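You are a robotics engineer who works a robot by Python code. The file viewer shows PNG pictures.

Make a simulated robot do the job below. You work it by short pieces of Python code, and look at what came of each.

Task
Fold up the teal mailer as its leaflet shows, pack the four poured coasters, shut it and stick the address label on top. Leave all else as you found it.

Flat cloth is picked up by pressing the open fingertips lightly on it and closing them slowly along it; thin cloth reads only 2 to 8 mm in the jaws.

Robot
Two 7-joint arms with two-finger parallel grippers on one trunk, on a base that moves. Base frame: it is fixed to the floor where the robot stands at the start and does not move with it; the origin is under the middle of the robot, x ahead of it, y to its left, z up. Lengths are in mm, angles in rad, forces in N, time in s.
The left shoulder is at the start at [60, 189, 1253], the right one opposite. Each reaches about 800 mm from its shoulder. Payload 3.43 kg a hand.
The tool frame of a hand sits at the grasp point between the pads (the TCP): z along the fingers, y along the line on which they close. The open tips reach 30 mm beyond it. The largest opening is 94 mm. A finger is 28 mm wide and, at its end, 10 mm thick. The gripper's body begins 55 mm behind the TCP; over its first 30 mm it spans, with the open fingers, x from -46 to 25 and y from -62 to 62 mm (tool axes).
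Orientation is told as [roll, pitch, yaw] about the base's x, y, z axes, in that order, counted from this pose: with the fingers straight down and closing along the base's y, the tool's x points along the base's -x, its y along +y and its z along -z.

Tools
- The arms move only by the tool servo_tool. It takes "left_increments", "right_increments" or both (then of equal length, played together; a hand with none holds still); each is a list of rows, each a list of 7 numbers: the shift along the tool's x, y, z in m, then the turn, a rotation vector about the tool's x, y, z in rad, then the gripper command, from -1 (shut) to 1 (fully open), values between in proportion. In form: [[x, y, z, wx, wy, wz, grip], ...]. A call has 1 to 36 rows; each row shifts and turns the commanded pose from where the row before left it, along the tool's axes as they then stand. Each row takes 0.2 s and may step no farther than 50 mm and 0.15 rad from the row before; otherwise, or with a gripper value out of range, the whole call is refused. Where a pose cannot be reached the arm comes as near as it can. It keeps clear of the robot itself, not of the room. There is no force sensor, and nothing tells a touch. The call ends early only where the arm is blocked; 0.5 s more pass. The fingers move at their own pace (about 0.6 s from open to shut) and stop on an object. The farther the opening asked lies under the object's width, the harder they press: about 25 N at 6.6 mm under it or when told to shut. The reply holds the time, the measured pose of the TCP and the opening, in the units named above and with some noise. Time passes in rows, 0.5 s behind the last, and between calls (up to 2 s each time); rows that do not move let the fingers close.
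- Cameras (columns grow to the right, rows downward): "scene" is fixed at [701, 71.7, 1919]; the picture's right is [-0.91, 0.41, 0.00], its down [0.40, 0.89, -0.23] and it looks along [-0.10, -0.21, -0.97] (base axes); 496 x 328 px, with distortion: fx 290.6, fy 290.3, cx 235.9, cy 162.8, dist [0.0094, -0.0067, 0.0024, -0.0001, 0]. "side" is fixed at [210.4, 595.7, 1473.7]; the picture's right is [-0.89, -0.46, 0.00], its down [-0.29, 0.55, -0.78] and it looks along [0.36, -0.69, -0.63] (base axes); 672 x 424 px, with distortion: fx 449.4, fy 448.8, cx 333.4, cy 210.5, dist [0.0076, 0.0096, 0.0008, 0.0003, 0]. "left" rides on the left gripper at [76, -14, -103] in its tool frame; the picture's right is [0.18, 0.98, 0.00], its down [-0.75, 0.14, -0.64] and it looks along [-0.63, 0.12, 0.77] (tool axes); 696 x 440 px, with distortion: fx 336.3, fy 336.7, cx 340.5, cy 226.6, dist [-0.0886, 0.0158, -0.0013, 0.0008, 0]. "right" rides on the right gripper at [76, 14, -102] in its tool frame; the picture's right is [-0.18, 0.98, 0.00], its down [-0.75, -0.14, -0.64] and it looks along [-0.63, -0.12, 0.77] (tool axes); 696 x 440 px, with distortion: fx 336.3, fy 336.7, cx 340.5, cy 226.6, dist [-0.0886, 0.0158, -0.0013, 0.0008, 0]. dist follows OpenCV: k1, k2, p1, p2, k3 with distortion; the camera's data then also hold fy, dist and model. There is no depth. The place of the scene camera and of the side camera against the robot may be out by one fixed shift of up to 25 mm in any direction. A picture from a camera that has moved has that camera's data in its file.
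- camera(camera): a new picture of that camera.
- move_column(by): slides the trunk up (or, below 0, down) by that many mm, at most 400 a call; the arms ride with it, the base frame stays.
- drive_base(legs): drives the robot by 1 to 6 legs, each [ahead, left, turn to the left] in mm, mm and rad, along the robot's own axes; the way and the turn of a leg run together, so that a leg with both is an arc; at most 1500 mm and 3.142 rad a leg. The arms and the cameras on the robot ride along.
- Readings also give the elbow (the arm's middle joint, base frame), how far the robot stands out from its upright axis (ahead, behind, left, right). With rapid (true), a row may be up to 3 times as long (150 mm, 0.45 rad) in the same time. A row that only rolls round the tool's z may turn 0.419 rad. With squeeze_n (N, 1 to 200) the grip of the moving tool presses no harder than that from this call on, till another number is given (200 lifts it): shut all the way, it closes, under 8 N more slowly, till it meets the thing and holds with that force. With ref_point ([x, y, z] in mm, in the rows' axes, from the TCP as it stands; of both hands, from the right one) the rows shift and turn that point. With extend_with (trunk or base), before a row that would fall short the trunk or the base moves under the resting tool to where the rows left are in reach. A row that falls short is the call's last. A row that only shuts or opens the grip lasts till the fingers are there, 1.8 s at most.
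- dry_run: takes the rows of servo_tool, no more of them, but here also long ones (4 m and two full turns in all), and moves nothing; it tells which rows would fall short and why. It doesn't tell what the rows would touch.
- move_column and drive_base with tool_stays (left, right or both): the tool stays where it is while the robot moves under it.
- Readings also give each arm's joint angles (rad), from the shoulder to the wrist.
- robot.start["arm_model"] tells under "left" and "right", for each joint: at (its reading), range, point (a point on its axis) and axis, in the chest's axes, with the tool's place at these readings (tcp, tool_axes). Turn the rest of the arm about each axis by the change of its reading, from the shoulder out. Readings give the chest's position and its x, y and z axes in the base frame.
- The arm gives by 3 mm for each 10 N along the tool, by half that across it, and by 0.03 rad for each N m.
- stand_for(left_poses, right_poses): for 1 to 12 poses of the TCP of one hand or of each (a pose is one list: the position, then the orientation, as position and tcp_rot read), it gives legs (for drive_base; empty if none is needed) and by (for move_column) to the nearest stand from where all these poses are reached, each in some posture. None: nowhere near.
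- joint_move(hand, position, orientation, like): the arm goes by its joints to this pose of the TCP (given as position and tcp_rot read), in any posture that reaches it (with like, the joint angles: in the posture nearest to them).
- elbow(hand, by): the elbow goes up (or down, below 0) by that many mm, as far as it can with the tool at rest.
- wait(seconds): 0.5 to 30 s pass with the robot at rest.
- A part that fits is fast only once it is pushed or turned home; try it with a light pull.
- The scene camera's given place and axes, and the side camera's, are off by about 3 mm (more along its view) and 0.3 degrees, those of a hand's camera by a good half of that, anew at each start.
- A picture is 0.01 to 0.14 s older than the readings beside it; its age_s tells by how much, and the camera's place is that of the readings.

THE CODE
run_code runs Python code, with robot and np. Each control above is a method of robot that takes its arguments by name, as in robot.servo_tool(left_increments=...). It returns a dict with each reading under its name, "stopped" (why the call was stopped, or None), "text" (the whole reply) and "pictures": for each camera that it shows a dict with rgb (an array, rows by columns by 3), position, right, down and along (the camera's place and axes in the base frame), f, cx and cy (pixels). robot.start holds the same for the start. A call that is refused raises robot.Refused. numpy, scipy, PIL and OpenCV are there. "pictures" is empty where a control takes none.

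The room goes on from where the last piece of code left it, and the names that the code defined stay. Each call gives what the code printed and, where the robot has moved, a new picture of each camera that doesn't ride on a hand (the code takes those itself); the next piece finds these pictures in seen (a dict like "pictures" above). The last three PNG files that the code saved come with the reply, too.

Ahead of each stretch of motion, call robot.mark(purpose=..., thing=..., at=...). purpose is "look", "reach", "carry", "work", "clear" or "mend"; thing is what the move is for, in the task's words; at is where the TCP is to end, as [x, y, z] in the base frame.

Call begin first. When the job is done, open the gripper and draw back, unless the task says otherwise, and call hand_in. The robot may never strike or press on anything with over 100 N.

Request:
begin()

```text
The code runs in /workdir/runs/start0.
t: 0.0
left_position: [521.0, 106.9, 1027.9]
left_tcp_rot: [0.003, 0.0, 0.0]
left_opening: 93.9
left_joint angles: [-0.147, 0.866, 0.073, 1.534, 0.016, 0.665, 0.134]
left_elbow: [326.7, 149.5, 1423.3]
right_position: [248.8, -494.0, 1022.8]
right_tcp_rot: [0.002, 0.0, 0.0]
right_opening: 93.9
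right_joint angles: [1.004, 0.471, 0.387, 1.906, -0.01, 0.368, -0.995]
right_elbow: [177.3, -367.7, 1469.6]
trunk travel left (down, up): [-825.0, 165.0]
robot x, y, heading: [-1.0, 0.8, 0.0]
stands out: [568.0, 230.0, 251.0, 557.0]
chest position: [1.7, -13.4, 1253.5]
chest axes: [[1.0, 0.0, -0.0016], [0.0, 0.9999, 0.0109], [0.0016, -0.0109, 0.9999]]
at 0 s; pictures: scene, side
```

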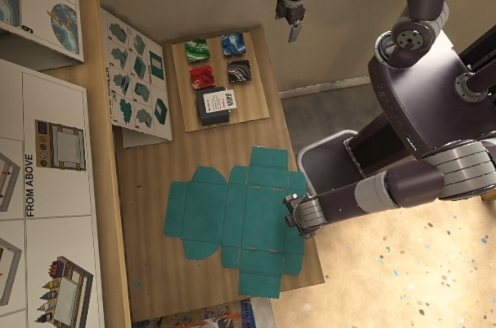

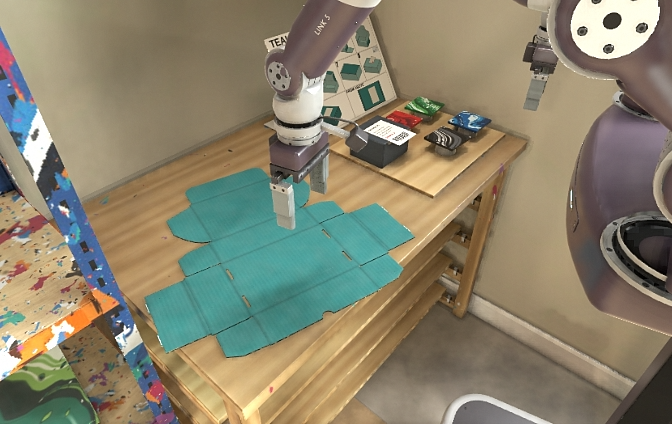

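```python
import numpy as np, cv2, json
from PIL import Image
print(robot.start.keys())
for k,v in robot.start.items():
    if k not in('pictures',): print(k, v)
P={}
for c in ['scene','side','left','right']:
    r=robot.camera(camera=c)
    P[c]=r['pictures'][c]
    print(c,{k:v for k,v in P[c].items() if k!='rgb'})
def up(rgb,s,name,box=None):
    im=Image.fromarray(np.asarray(rgb).astype(np.uint8))
    if box: im=im.crop(box)
    im=im.resize((int(im.width*s),int(im.height*s)),Image.LANCZOS); im.save(name)
up(P['scene']['rgb'],3,'scene.png'); up(P['left']['rgb'],2,'left.png'); up(P['right']['rgb'],2,'right.png')
```

```text
dict_keys(['stopped', 'text', 't', 'left_position', 'left_tcp_rot', 'left_opening', 'left_joint angles', 'left_elbow', 'right_position', 'right_tcp_rot', 'right_opening', 'right_joint angles', 'right_elbow', 'trunk travel left (down, up)', 'robot x, y, heading', 'stands out', 'chest position', 'chest axes', 'pictures', 'arm_model'])
stopped None
text t: 0.0
left_position: [521.0, 106.9, 1027.9]
left_tcp_rot: [0.003, 0.0, 0.0]
left_opening: 93.9
left_joint angles: [-0.147, 0.866, 0.073, 1.534, 0.016, 0.665, 0.134]
left_elbow: [326.7, 149.5, 1423.3]
right_position: [248.8, -494.0, 1022.8]
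right_tcp_rot: [0.002, 0.0, 0.0]
right_opening: 93.9
right_joint angles: [1.004, 0.471, 0.387, 1.906, -0.01, 0.368, -0.995]
right_elbow: [177.3, -367.7, 1469.6]
trunk travel left (down, up): [-825.0, 165.0]
robot x, y, heading: [-1.0, 0.8, 0.0]
stands out: [568.0, 230.0, 251.0, 557.0]
chest position: [1.7, -13.4, 1253.5]
chest axes: [[1.0, 0.0, -0.0016], [0.0, 0.9999, 0.0109], [0.0016, -0.0109, 0.9999]]
t 0.0
left_position [521.0, 106.9, 1027.9]
left_tcp_rot [0.003, 0.0, 0.0]
left_opening 93.9
left_joint angles [-0.147, 0.866, 0.073, 1.534, 0.016, 0.665, 0.134]
left_elbow [326.7, 149.5, 1423.3]
right_position [248.8, -494.0, 1022.8]
right_tcp_rot [0.002, 0.0, 0.0]
right_opening 93.9
right_joint angles [1.004, 0.471, 0.387, 1.906, -0.01, 0.368, -0.995]
right_elbow [177.3, -367.7, 1469.6]
trunk travel left (down, up) [-825.0, 165.0]
robot x, y, heading [-1.0, 0.8, 0.0]
stands out [568.0, 230.0, 251.0, 557.0]
chest position [1.7, -13.4, 1253.5]
chest axes [[1.0, 0.0, -0.0016], [0.0, 0.9999, 0.0109], [0.0016, -0.0109, 0.9999]]
arm_model {'left': {'at': [-0.14678, 0.86551, 0.07383, 1.53397, 0.01536, 0.6648, 0.13491], 'range': [[-2.25147, 2.25147], [-0.31416, 2.70526], [-0.45379, 1.65806], [0.03491, 2.56563], [-2.86234, 2.86234], [-2.00713, 0.95993], [-3.00197, 3.00197]], 'point': [[58.2, 201.4, -103.1], [58.0, 202.5, -3.1], [177.4, 185.9, 100.1], [324.4, 164.9, 166.3], [404.4, 152.6, 120.1], [517.4, 134.3, -23.9], [517.6, 132.9, -93.8]], 'axis': [[-0.0016, 0.0109, 0.9999], [0.1463, 0.9892, -0.0106], [0.1463, 0.9892, -0.0106], [0.1463, 0.9892, -0.0106], [-0.6142, 0.0992, 0.7829], [0.1343, 0.9907, -0.0202], [-0.0037, 0.0208, 0.9998]], 'slides': [False, False, False, False, False, False, False], 'tcp': [518.1, 130.1, -228.8], 'tool_axes': [[-1.0, -0.0003, -0.0037], [-0.0003, 0.9998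, -0.0208], [0.0037, -0.0208, -0.9998]]}, 'right': {'at': [1.00356, 0.47106, 0.38781, 1.90555, -0.0096, 0.36844, -0.99484], 'range': [[-2.25147, 2.25147], [-0.31416, 2.70526], [-0.45379, 1.65806], [0.03491, 2.56563], [-2.86234, 2.86234], [-2.00713, 0.95993], [-3.00197, 3.00197]], 'point': [[58.2, -176.2, -99.0], [58.0, -175.1, 1.0], [96.5, -234.3, 143.2], [173.1, -354.0, 222.1], [207.7, -408.8, 155.0], [244.3, -467.8, -15.3], [244.6, -469.2, -85.2]], 'axis': [[0.0016, -0.0109, -0.9999], [0.8434, 0.5372, -0.0045], [0.8434, 0.5372, -0.0045], [0.8434, 0.5372, -0.0045], [0.1994, -0.3209, -0.9259], [0.8386, 0.5447, -0.0082], [0.0034, -0.0203, -0.9998]], 'slides': [False, False, False, False, False, False, False], 'tcp': [245.0, -472.0, -220.2], 'tool_axes': [[-1.0, -0.0002, -0.0034], [-0.0002, 0.9998, -0.0203], [0.0034, -0.0203, -0.9998]]}}
scene {'position': array([ 701. ,   71.7, 1919. ]), 'right': array([-0.9106,  0.4133,  0.    ]), 'down': array([ 0.4023,  0.8862, -0.2299]), 'along': array([-0.095 , -0.2093, -0.9732]), 'f': 290.6, 'cx': 235.9, 'cy': 162.8, 'fy': 290.3, 'dist': array([ 0.0094, -0.0067,  0.0024, -0.0001,  0.    ]), 'model': 'radial', 'age_s': 0.038}
side {'position': array([ 210.4,  595.7, 1473.7]), 'right': array([-0.8876, -0.4606,  0.    ]), 'down': array([-0.2879,  0.5548, -0.7805]), 'along': array([ 0.3595, -0.6928, -0.6251]), 'f': 449.4, 'cx': 333.4, 'cy': 210.5, 'fy': 448.8, 'dist': array([0.0076, 0.0096, 0.0008, 0.0003, 0.    ]), 'model': 'radial', 'age_s': 0.02}
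left {'position': array([ 445.8,   93.9, 1130.2]), 'right': array([-1.855e-01,  9.826e-01,  2.000e-04]), 'down': array([0.7522, 0.1419, 0.6434]), 'along': array([ 0.6322,  0.1195, -0.7656]), 'f': 336.3, 'cx': 340.5, 'cy': 226.6, 'fy': 336.7, 'dist': array([-0.0886,  0.0158, -0.0013,  0.0008,  0.    ]), 'model': 'radial', 'age_s': 0.029}
right {'position': array([ 172.5, -481.1, 1126.2]), 'right': array([0.1841, 0.9829, 0.0025]), 'down': array([ 0.7539, -0.1428,  0.6414]), 'along': array([ 0.6308, -0.1161, -0.7672]), 'f': 336.3, 'cx': 340.5, 'cy': 226.6, 'fy': 336.7, 'dist': array([-0.0886,  0.0158, -0.0013,  0.0008,  0.    ]), 'model': 'radial', 'age_s': 0.045}
at 0 s; pictures: scene.png, left.png, right.png
```

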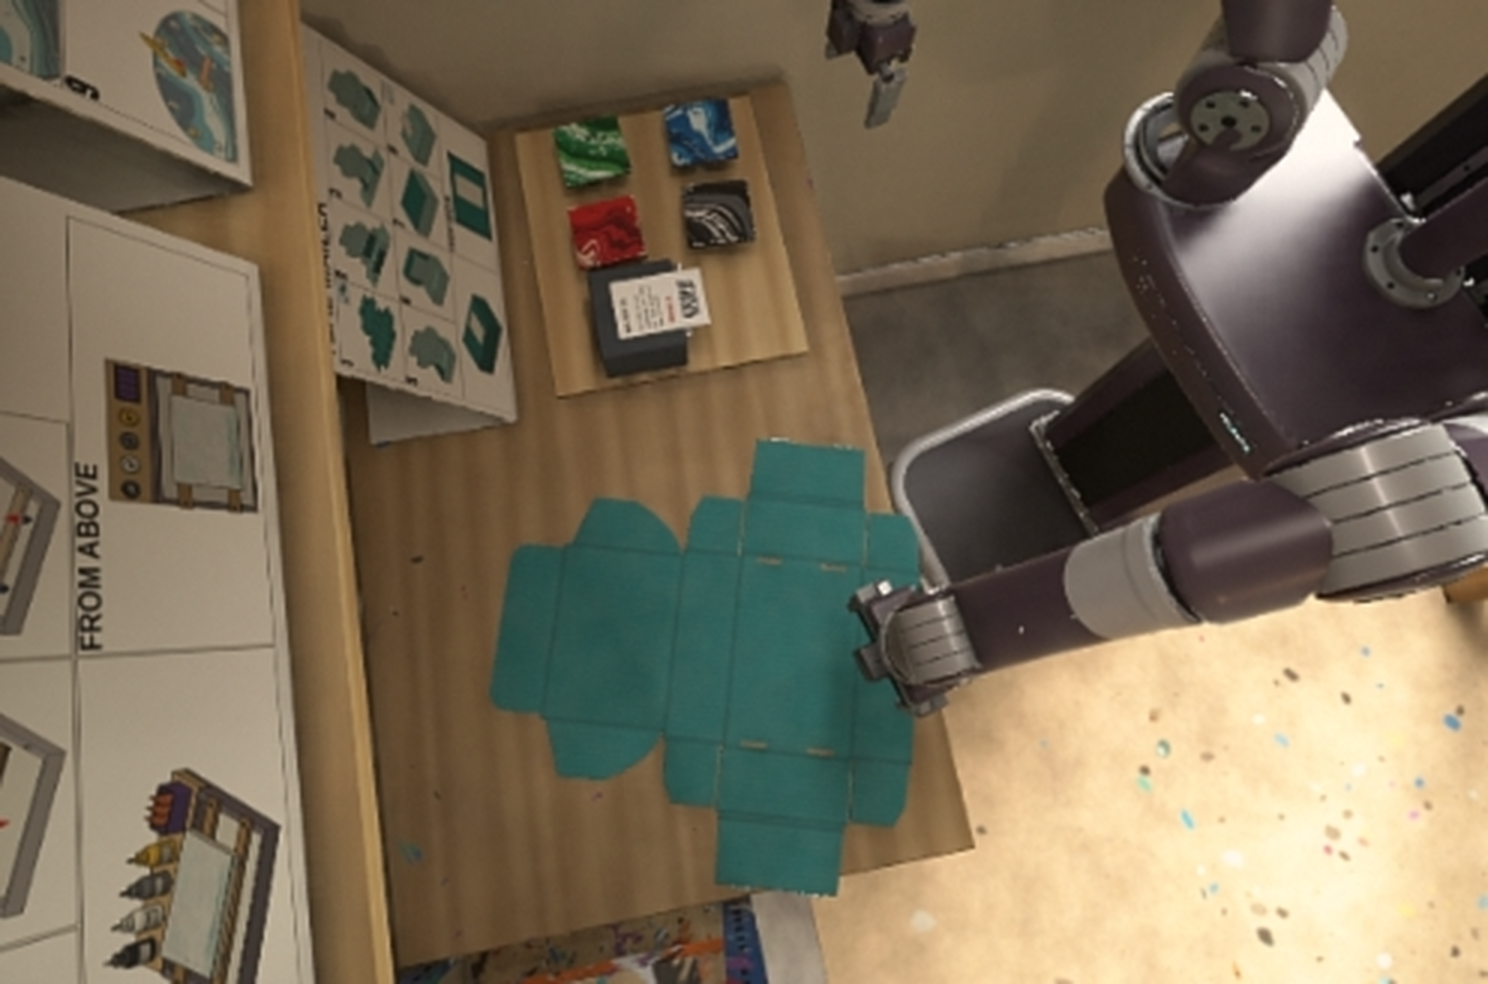

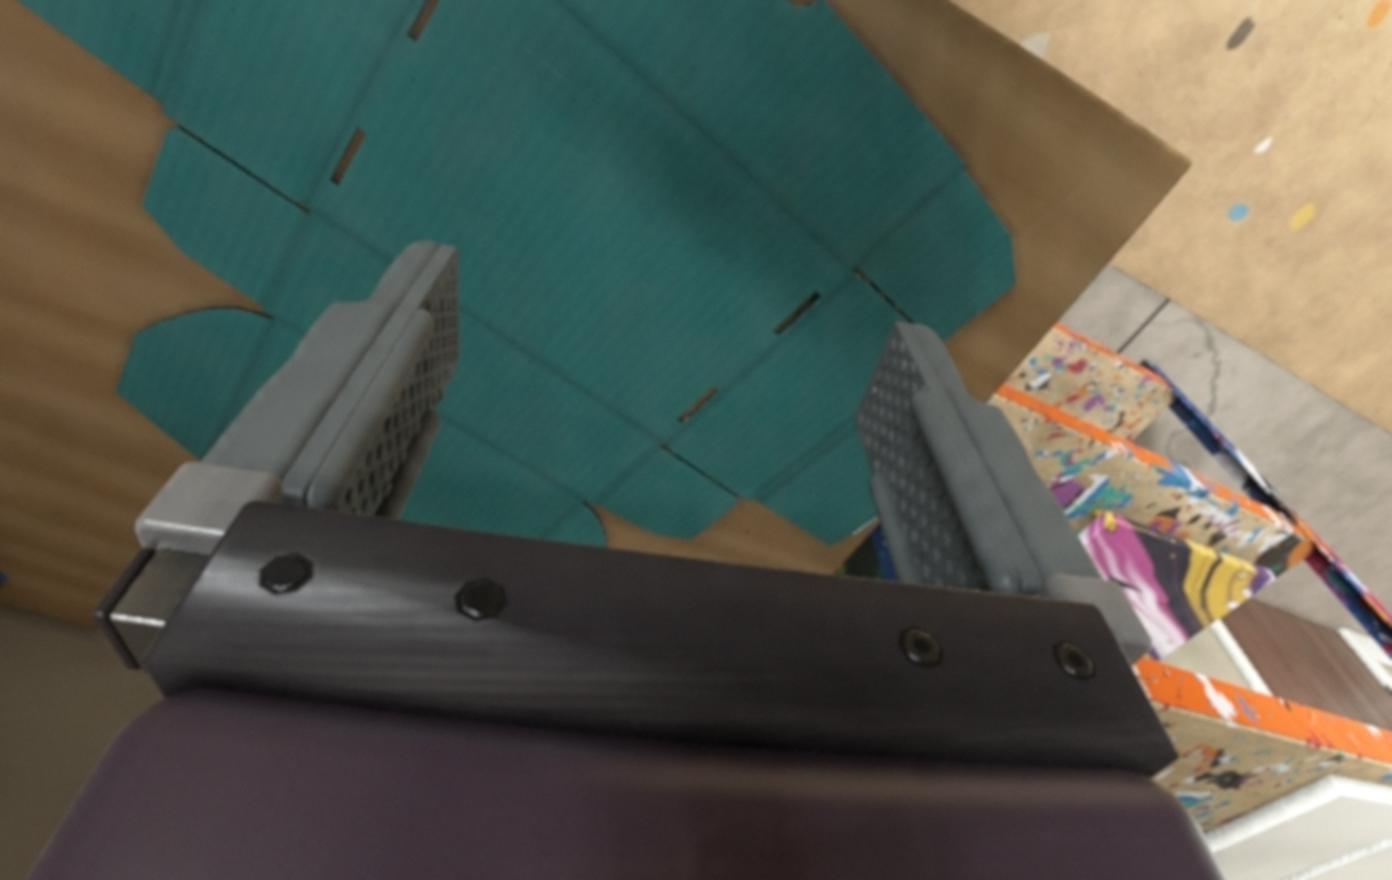

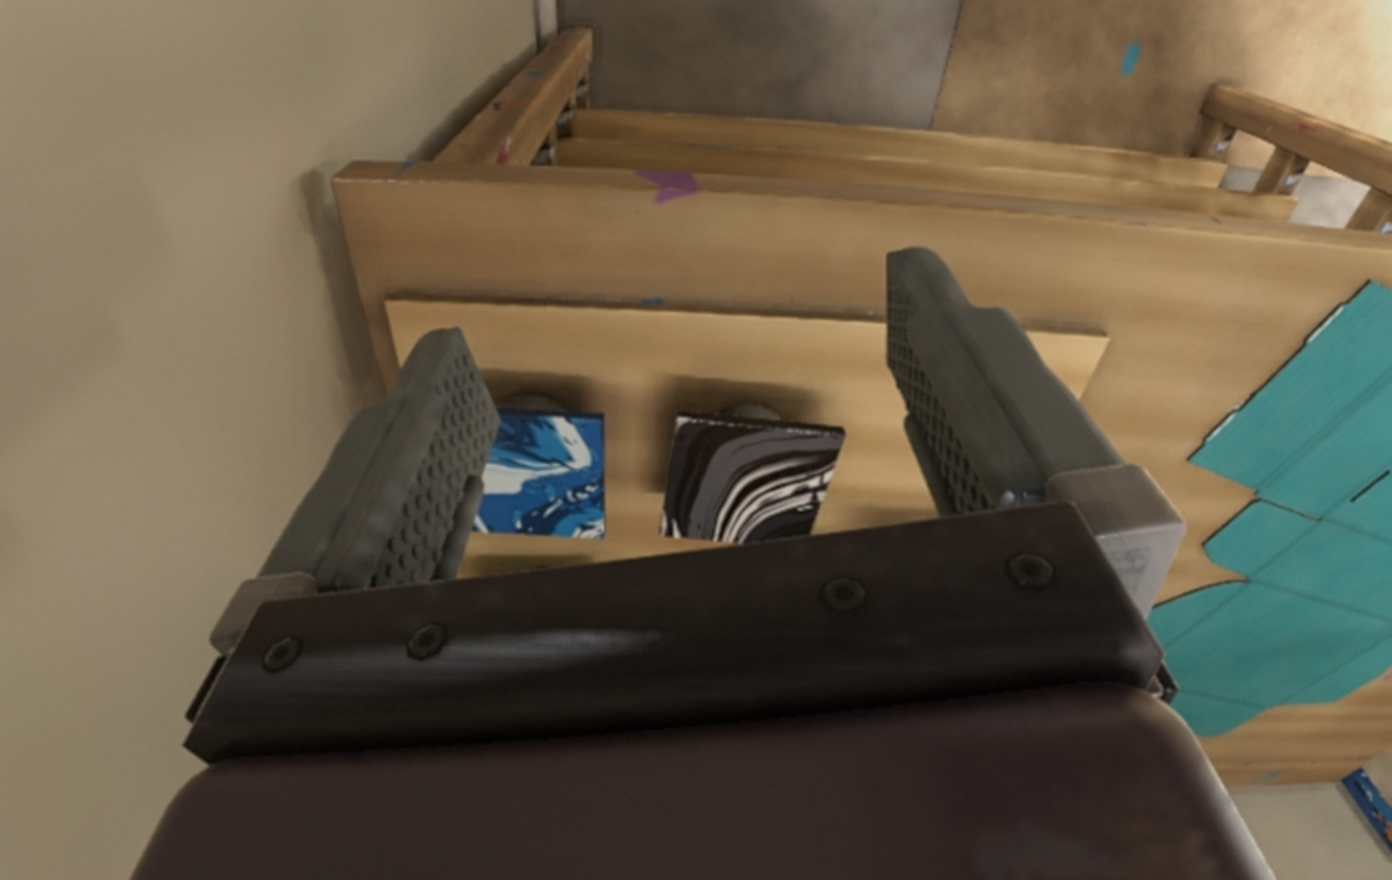

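```python
# average several frames to lower noise
def avg(c,n=6):
    a=[robot.camera(camera=c)['pictures'][c] for i in range(n)]
    p=dict(a[-1]); p['rgb']=np.mean([np.asarray(x['rgb'],float) for x in a],0).astype(np.uint8)
    return p
S0=avg('scene');D0=avg('side');L0=avg('left',3);R0=avg('right',3)
up(D0['rgb'],2.5,'side.png')
up(D0['rgb'],8,'side_leaf.png',(250,0,420,140))
im=Image.fromarray(S0['rgb']).crop((90,0,190,160)).resize((800,1280),Image.LANCZOS).rotate(-90,expand=True); im.save('scene_leaf.png')
print(robot.camera(camera='scene')['t'])
```

```text
Traceback (most recent call last):
  File "code2", line 11, in <module>
    print(robot.camera(camera='scene')['t'])
          ~~~~~~~~~~~~~~~~~~~~~~~~~~~~^^^^^
KeyError: 't'
at 0 s; pictures: side.png, side_leaf.png, scene_leaf.png
```

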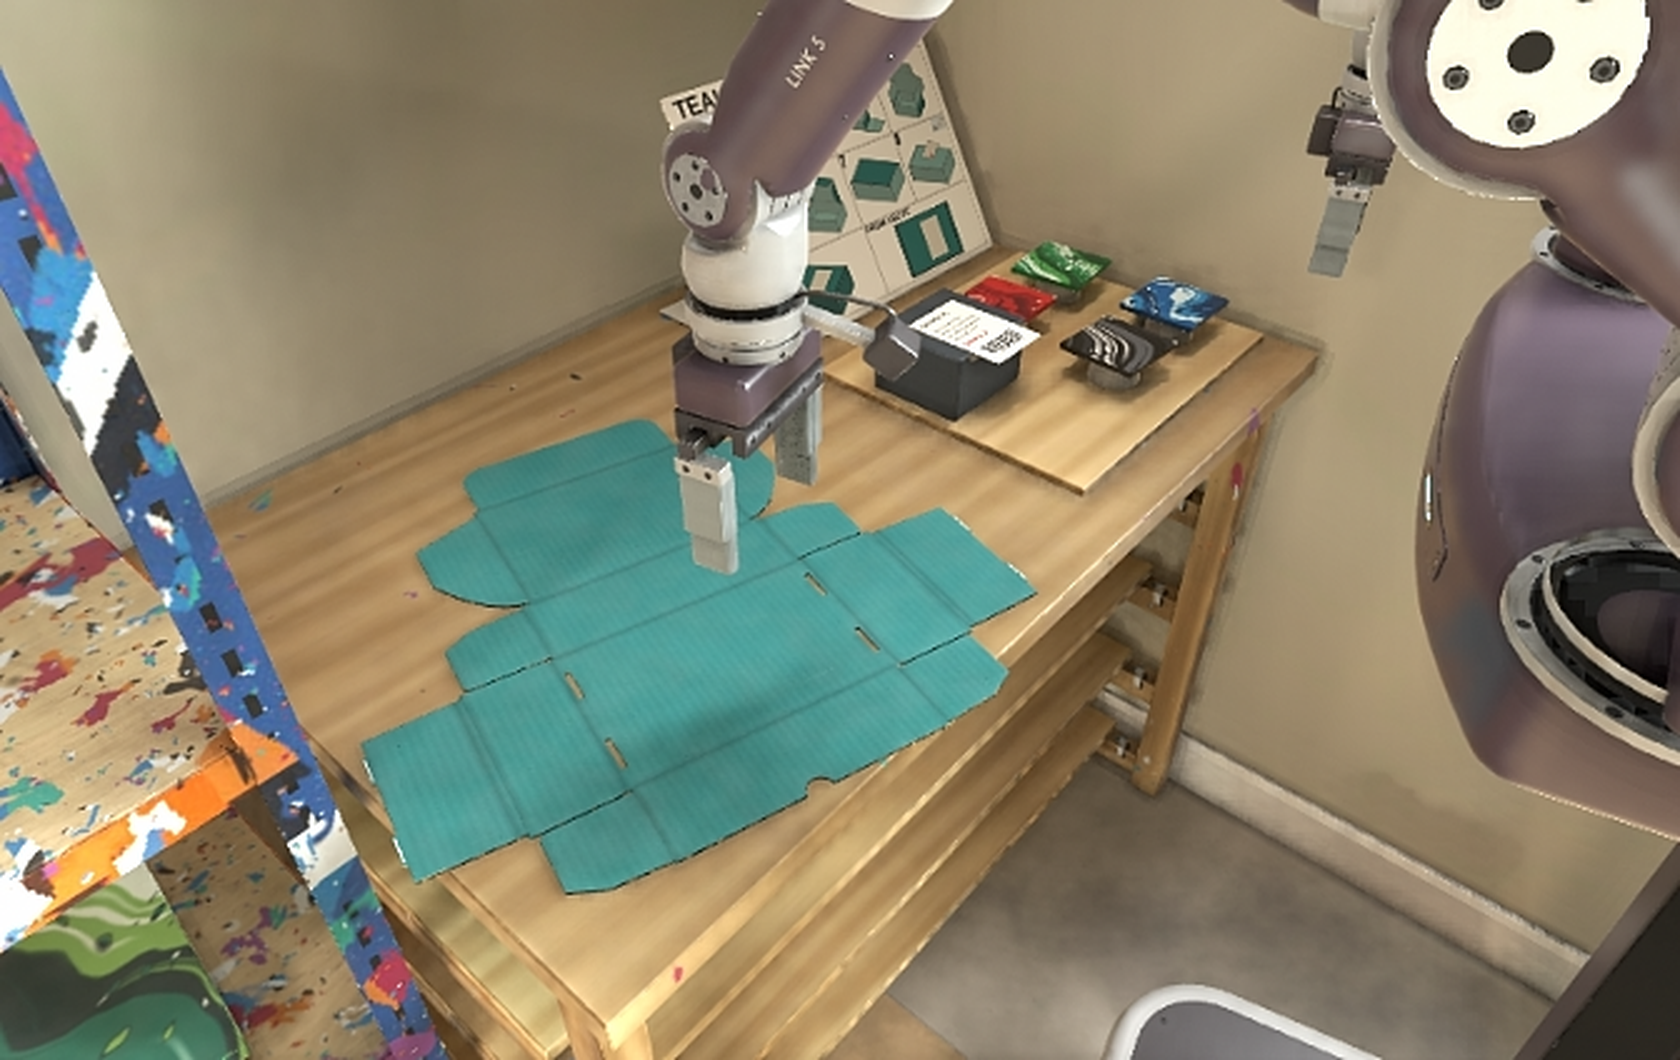

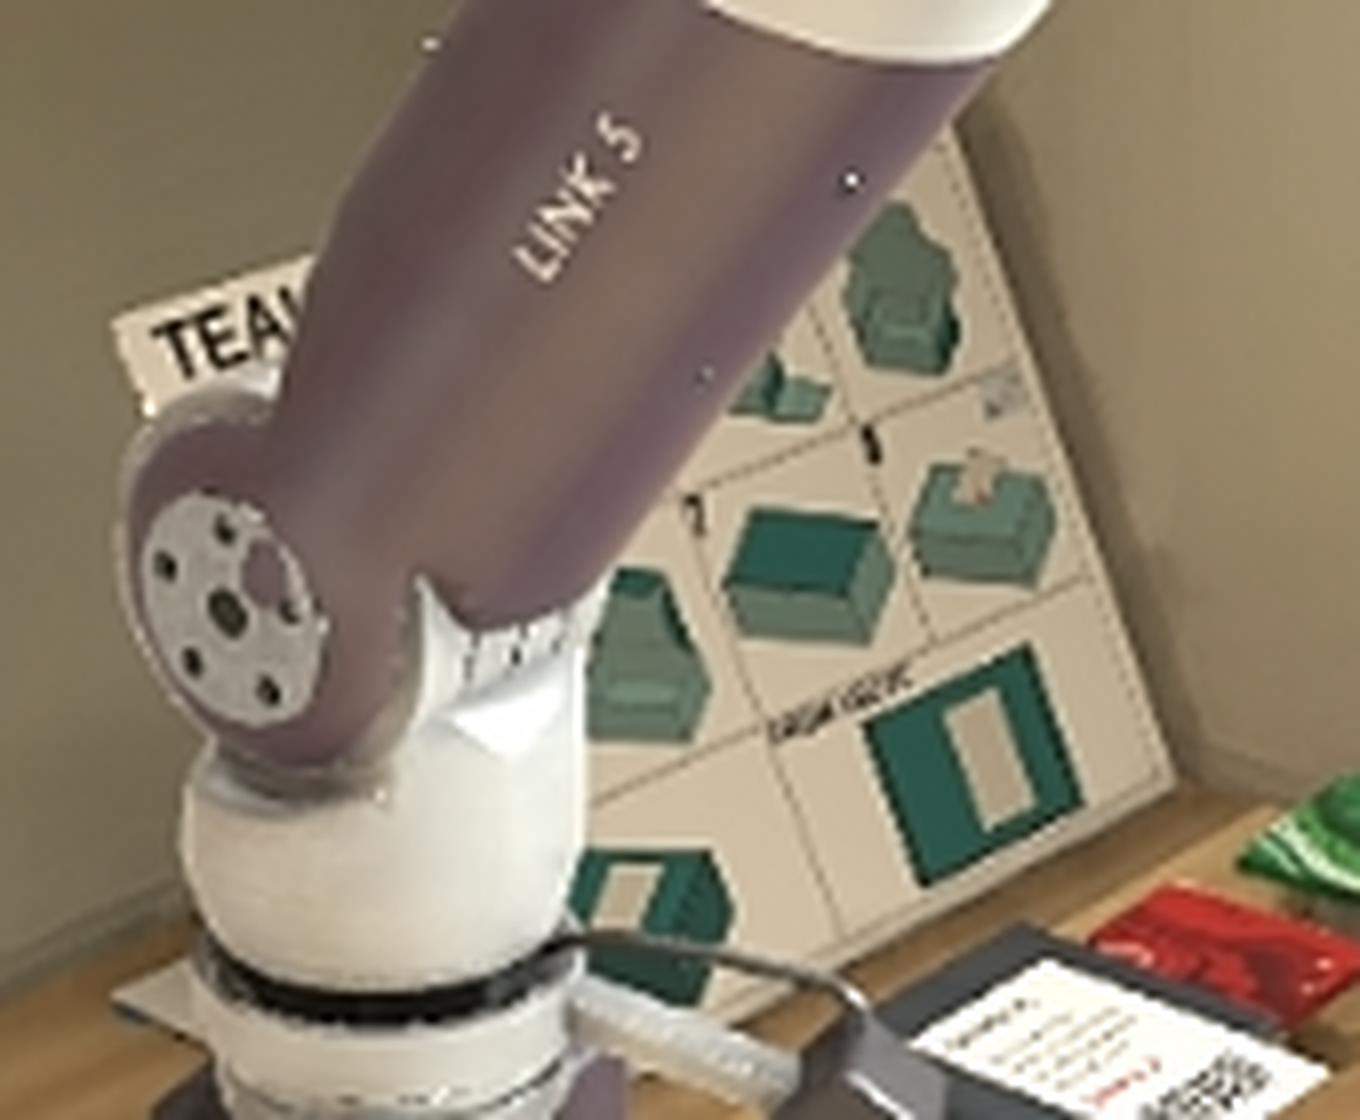

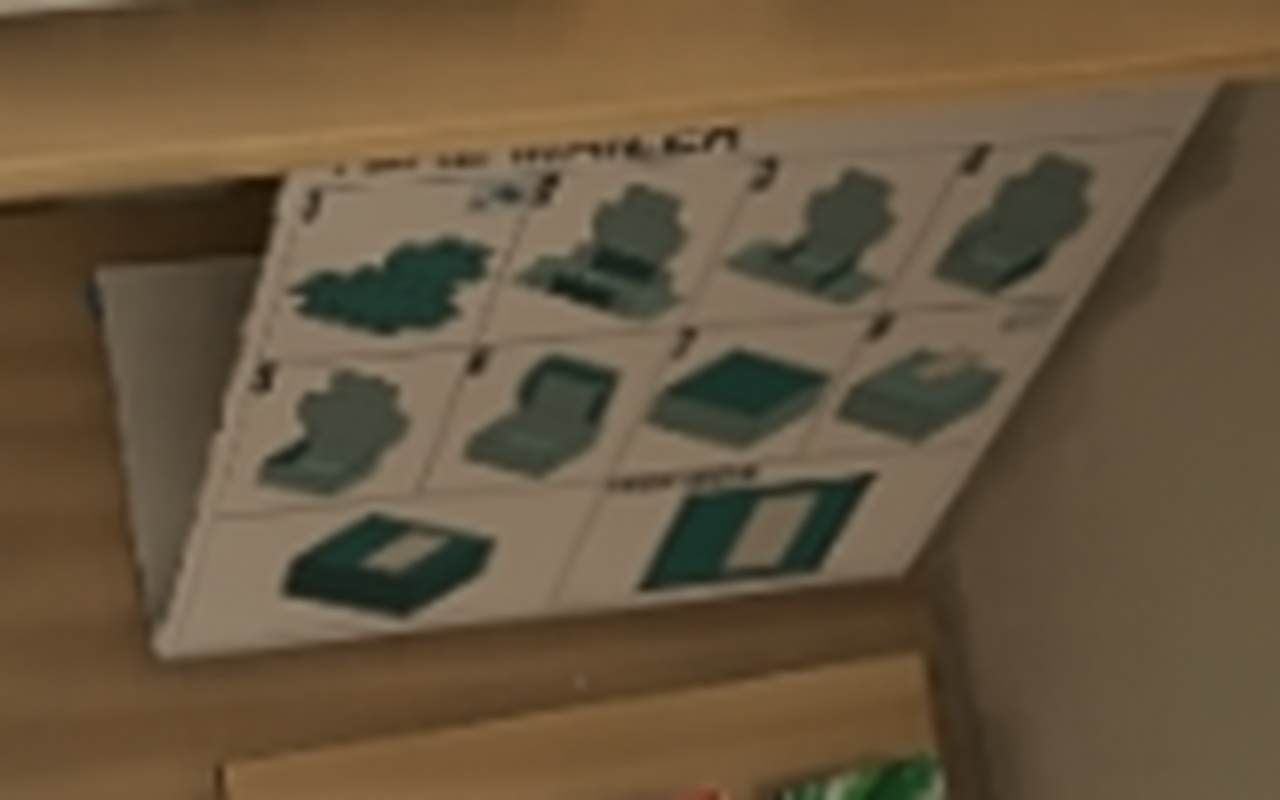

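```python
from scipy.spatial.transform import Rotation as Rot
def Kof(p): return np.array([[p['f'],0,p['cx']],[0,p['fy'],p['cy']],[0,0,1.]])
def Rof(p):
    M=np.array([p['right'],p['down'],p['along']],float)
    u,s,vt=np.linalg.svd(M); return u@vt
def ray(p,u,v):
    x=cv2.undistortPointsIter(np.array([[[u,v]]],float),Kof(p),np.array(p['dist'],float),None,None,(3,100,1e-10))[0,0]
    d=Rof(p).T@np.array([x[0],x[1],1.]); return np.array(p['position'],float),d/np.linalg.norm(d)
def onz(p,u,v,z):
    o,d=ray(p,u,v); return o+d*(z-o[2])/d[2]
def proj(p,X):
    X=np.atleast_2d(np.array(X,float)); Y=(X-p['position'])@Rof(p).T
    uv,_=cv2.projectPoints(Y,np.zeros(3),np.zeros(3),Kof(p),np.array(p['dist'],float)); return uv[:,0,:]
def tri(obs):
    A=np.zeros((3,3));b=np.zeros(3);rs=[]
    for p,u,v in obs:
        o,d=ray(p,u,v);M=np.eye(3)-np.outer(d,d);A+=M;b+=M@o;rs.append((o,M))
    X=np.linalg.solve(A,b); return X,[round(float(np.linalg.norm(M@(X-o))),1) for o,M in rs]
def crop(p,box,s,name,step=10,marks=None,gain=1.0):
    rgb=np.clip(np.asarray(p['rgb'],float)*gain,0,255).astype(np.uint8)
    im=np.array(Image.fromarray(rgb).crop(box).resize((int((box[2]-box[0])*s),int((box[3]-box[1])*s)),Image.BICUBIC))
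    if step:
      for x in range((box[0]//step+1)*step,box[2],step):
        X=int((x-box[0]+0.5)*s); cv2.line(im,(X,0),(X,8),(255,255,0),1)
        if x%(2*step)==0: cv2.putText(im,str(x),(X-12,20),0,0.4,(255,255,0),1)
      for y in range((box[1]//step+1)*step,box[3],step):
        Y=int((y-box[1]+0.5)*s); cv2.line(im,(0,Y),(8,Y),(255,255,0),1)
        if y%(2*step)==0: cv2.putText(im,str(y),(10,Y+4),0,0.4,(255,255,0),1)
    if marks is not None:
        for u,v in marks: cv2.drawMarker(im,(int((u-box[0]+.5)*s),int((v-box[1]+.5)*s)),(255,0,0),cv2.MARKER_CROSS,10,1)
    Image.fromarray(im).save(name)
def px(x,y,s,box=(0,0)): return ((x+0.5)/s-0.5+box[0],(y+0.5)/s-0.5+box[1])
np.set_printoptions(precision=1,suppress=True,linewidth=200)
# slot centres
side=[px(*a,2.5) for a in [(815,583),(867,638),(574,686),(616,753)]]
scene=[px(*a,3) for a in [(769,562),(833,568),(755,745),(820,751)]]
left=[px(*a,2) for a in [(348,156),(424,15),(698,405),(797,313)]]
for i in range(4):
    print(tri([(D0,*side[i]),(S0,*scene[i])]), tri([(D0,*side[i]),(L0,*left[i])]),tri([(S0,*scene[i]),(L0,*left[i])]))
crop(D0,(130,150,430,370),5,'a.png')
crop(S0,(150,130,330,310),7,'b.png',gain=1.4)
```

```text
(array([563.2, -46.6, 824.3]), [0.6, 0.6]) (array([550.7, -28. , 843.7]), [1.5, 1.5]) (array([562.3, -46.8, 804.5]), [1.9, 1.9])
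(array([493. ,  -6.3, 824.2]), [0.5, 0.5]) (array([491.7,   0.4, 830.9]), [2.1, 2.1]) (array([494. ,  -4.3, 820.1]), [2.5, 2.5])
(array([673.9, 147.2, 823.6]), [0.3, 0.3]) (array([671.4, 145.5, 818.7]), [4.7, 4.7]) (array([673.8, 147.8, 807.1]), [0.8, 0.8])
(array([605.5, 186. , 821.8]), [0.2, 0.2]) (array([602.9, 184.5, 818.7]), [3.8, 3.8]) (array([604.5, 187.4, 806.9]), [0.4, 0.4])
at 0 s; pictures: a.png, b.png
```

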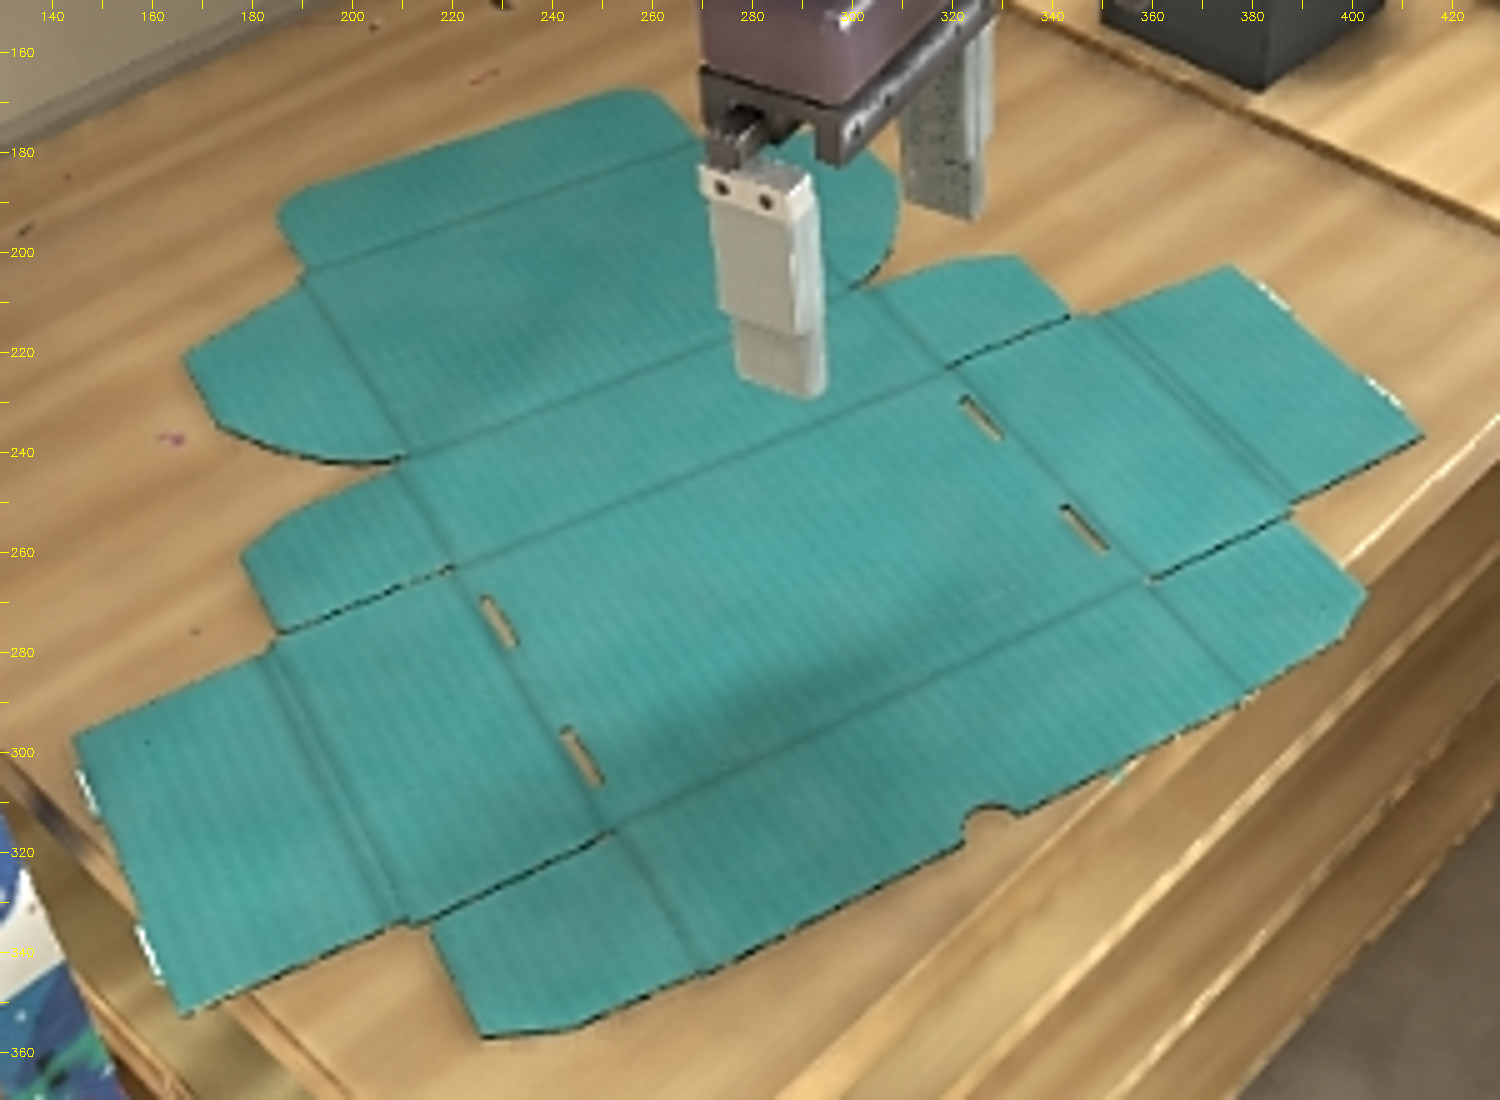

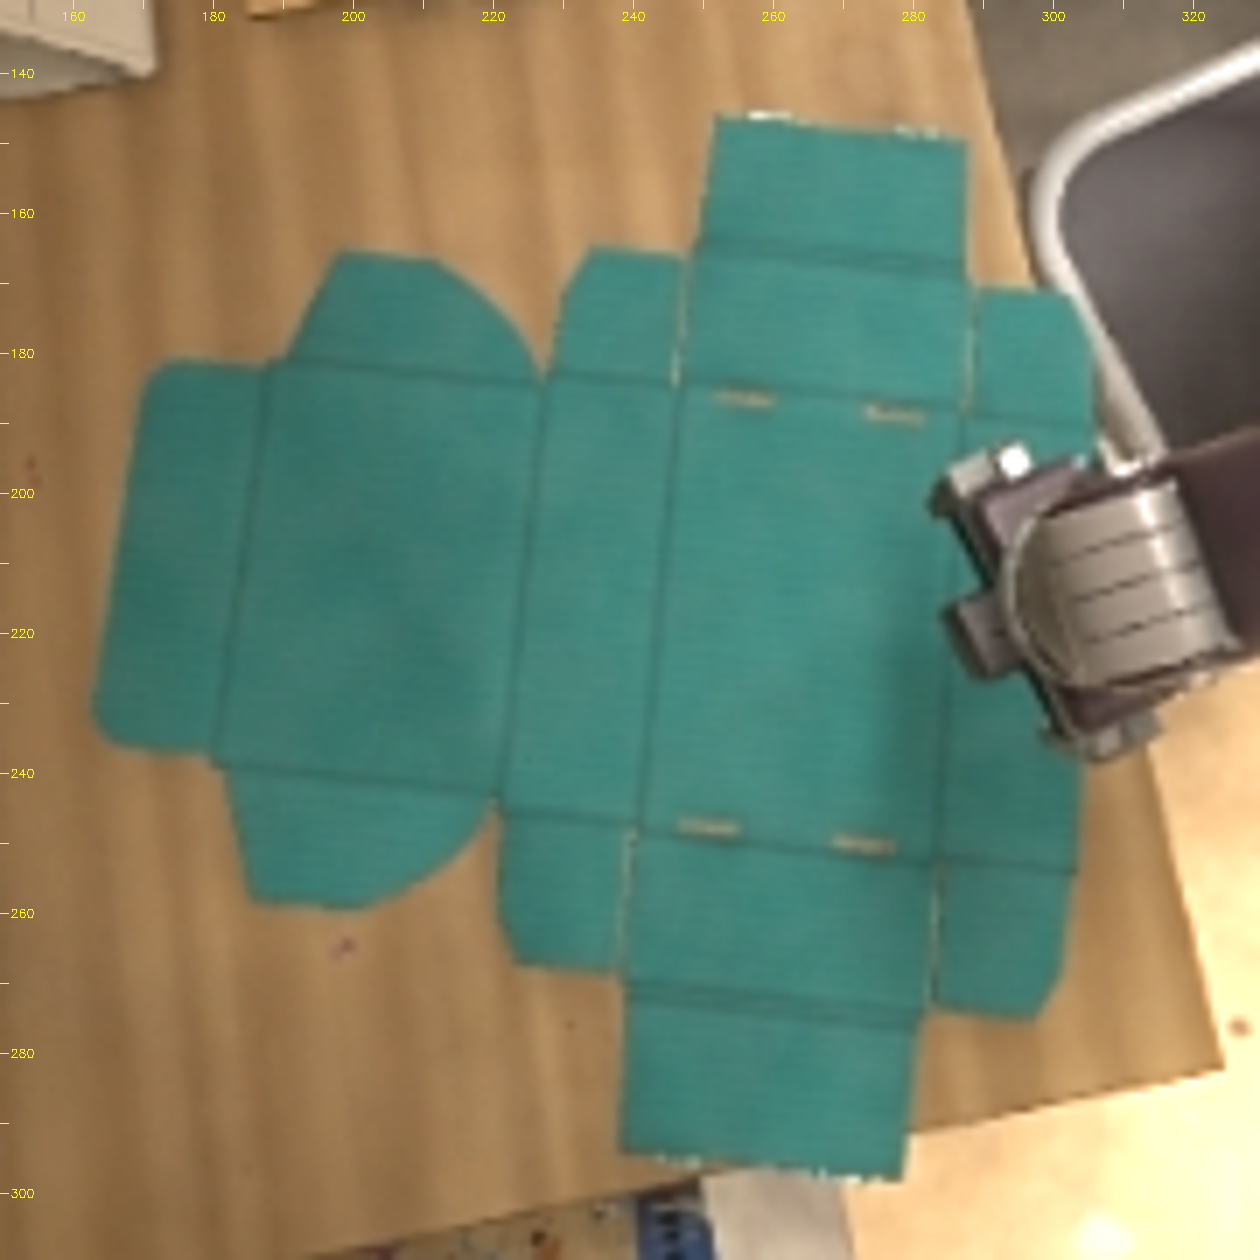

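```python
crop(L0,(0,0,360,290),4,'a.png',gain=1.5)
crop(L0,(300,0,660,290),4,'b.png',gain=1.5)
crop(R0,(500,90,696,400),4,'c.png',gain=1.2)
```

```text
at 0 s; pictures: a.png, b.png, c.png
```

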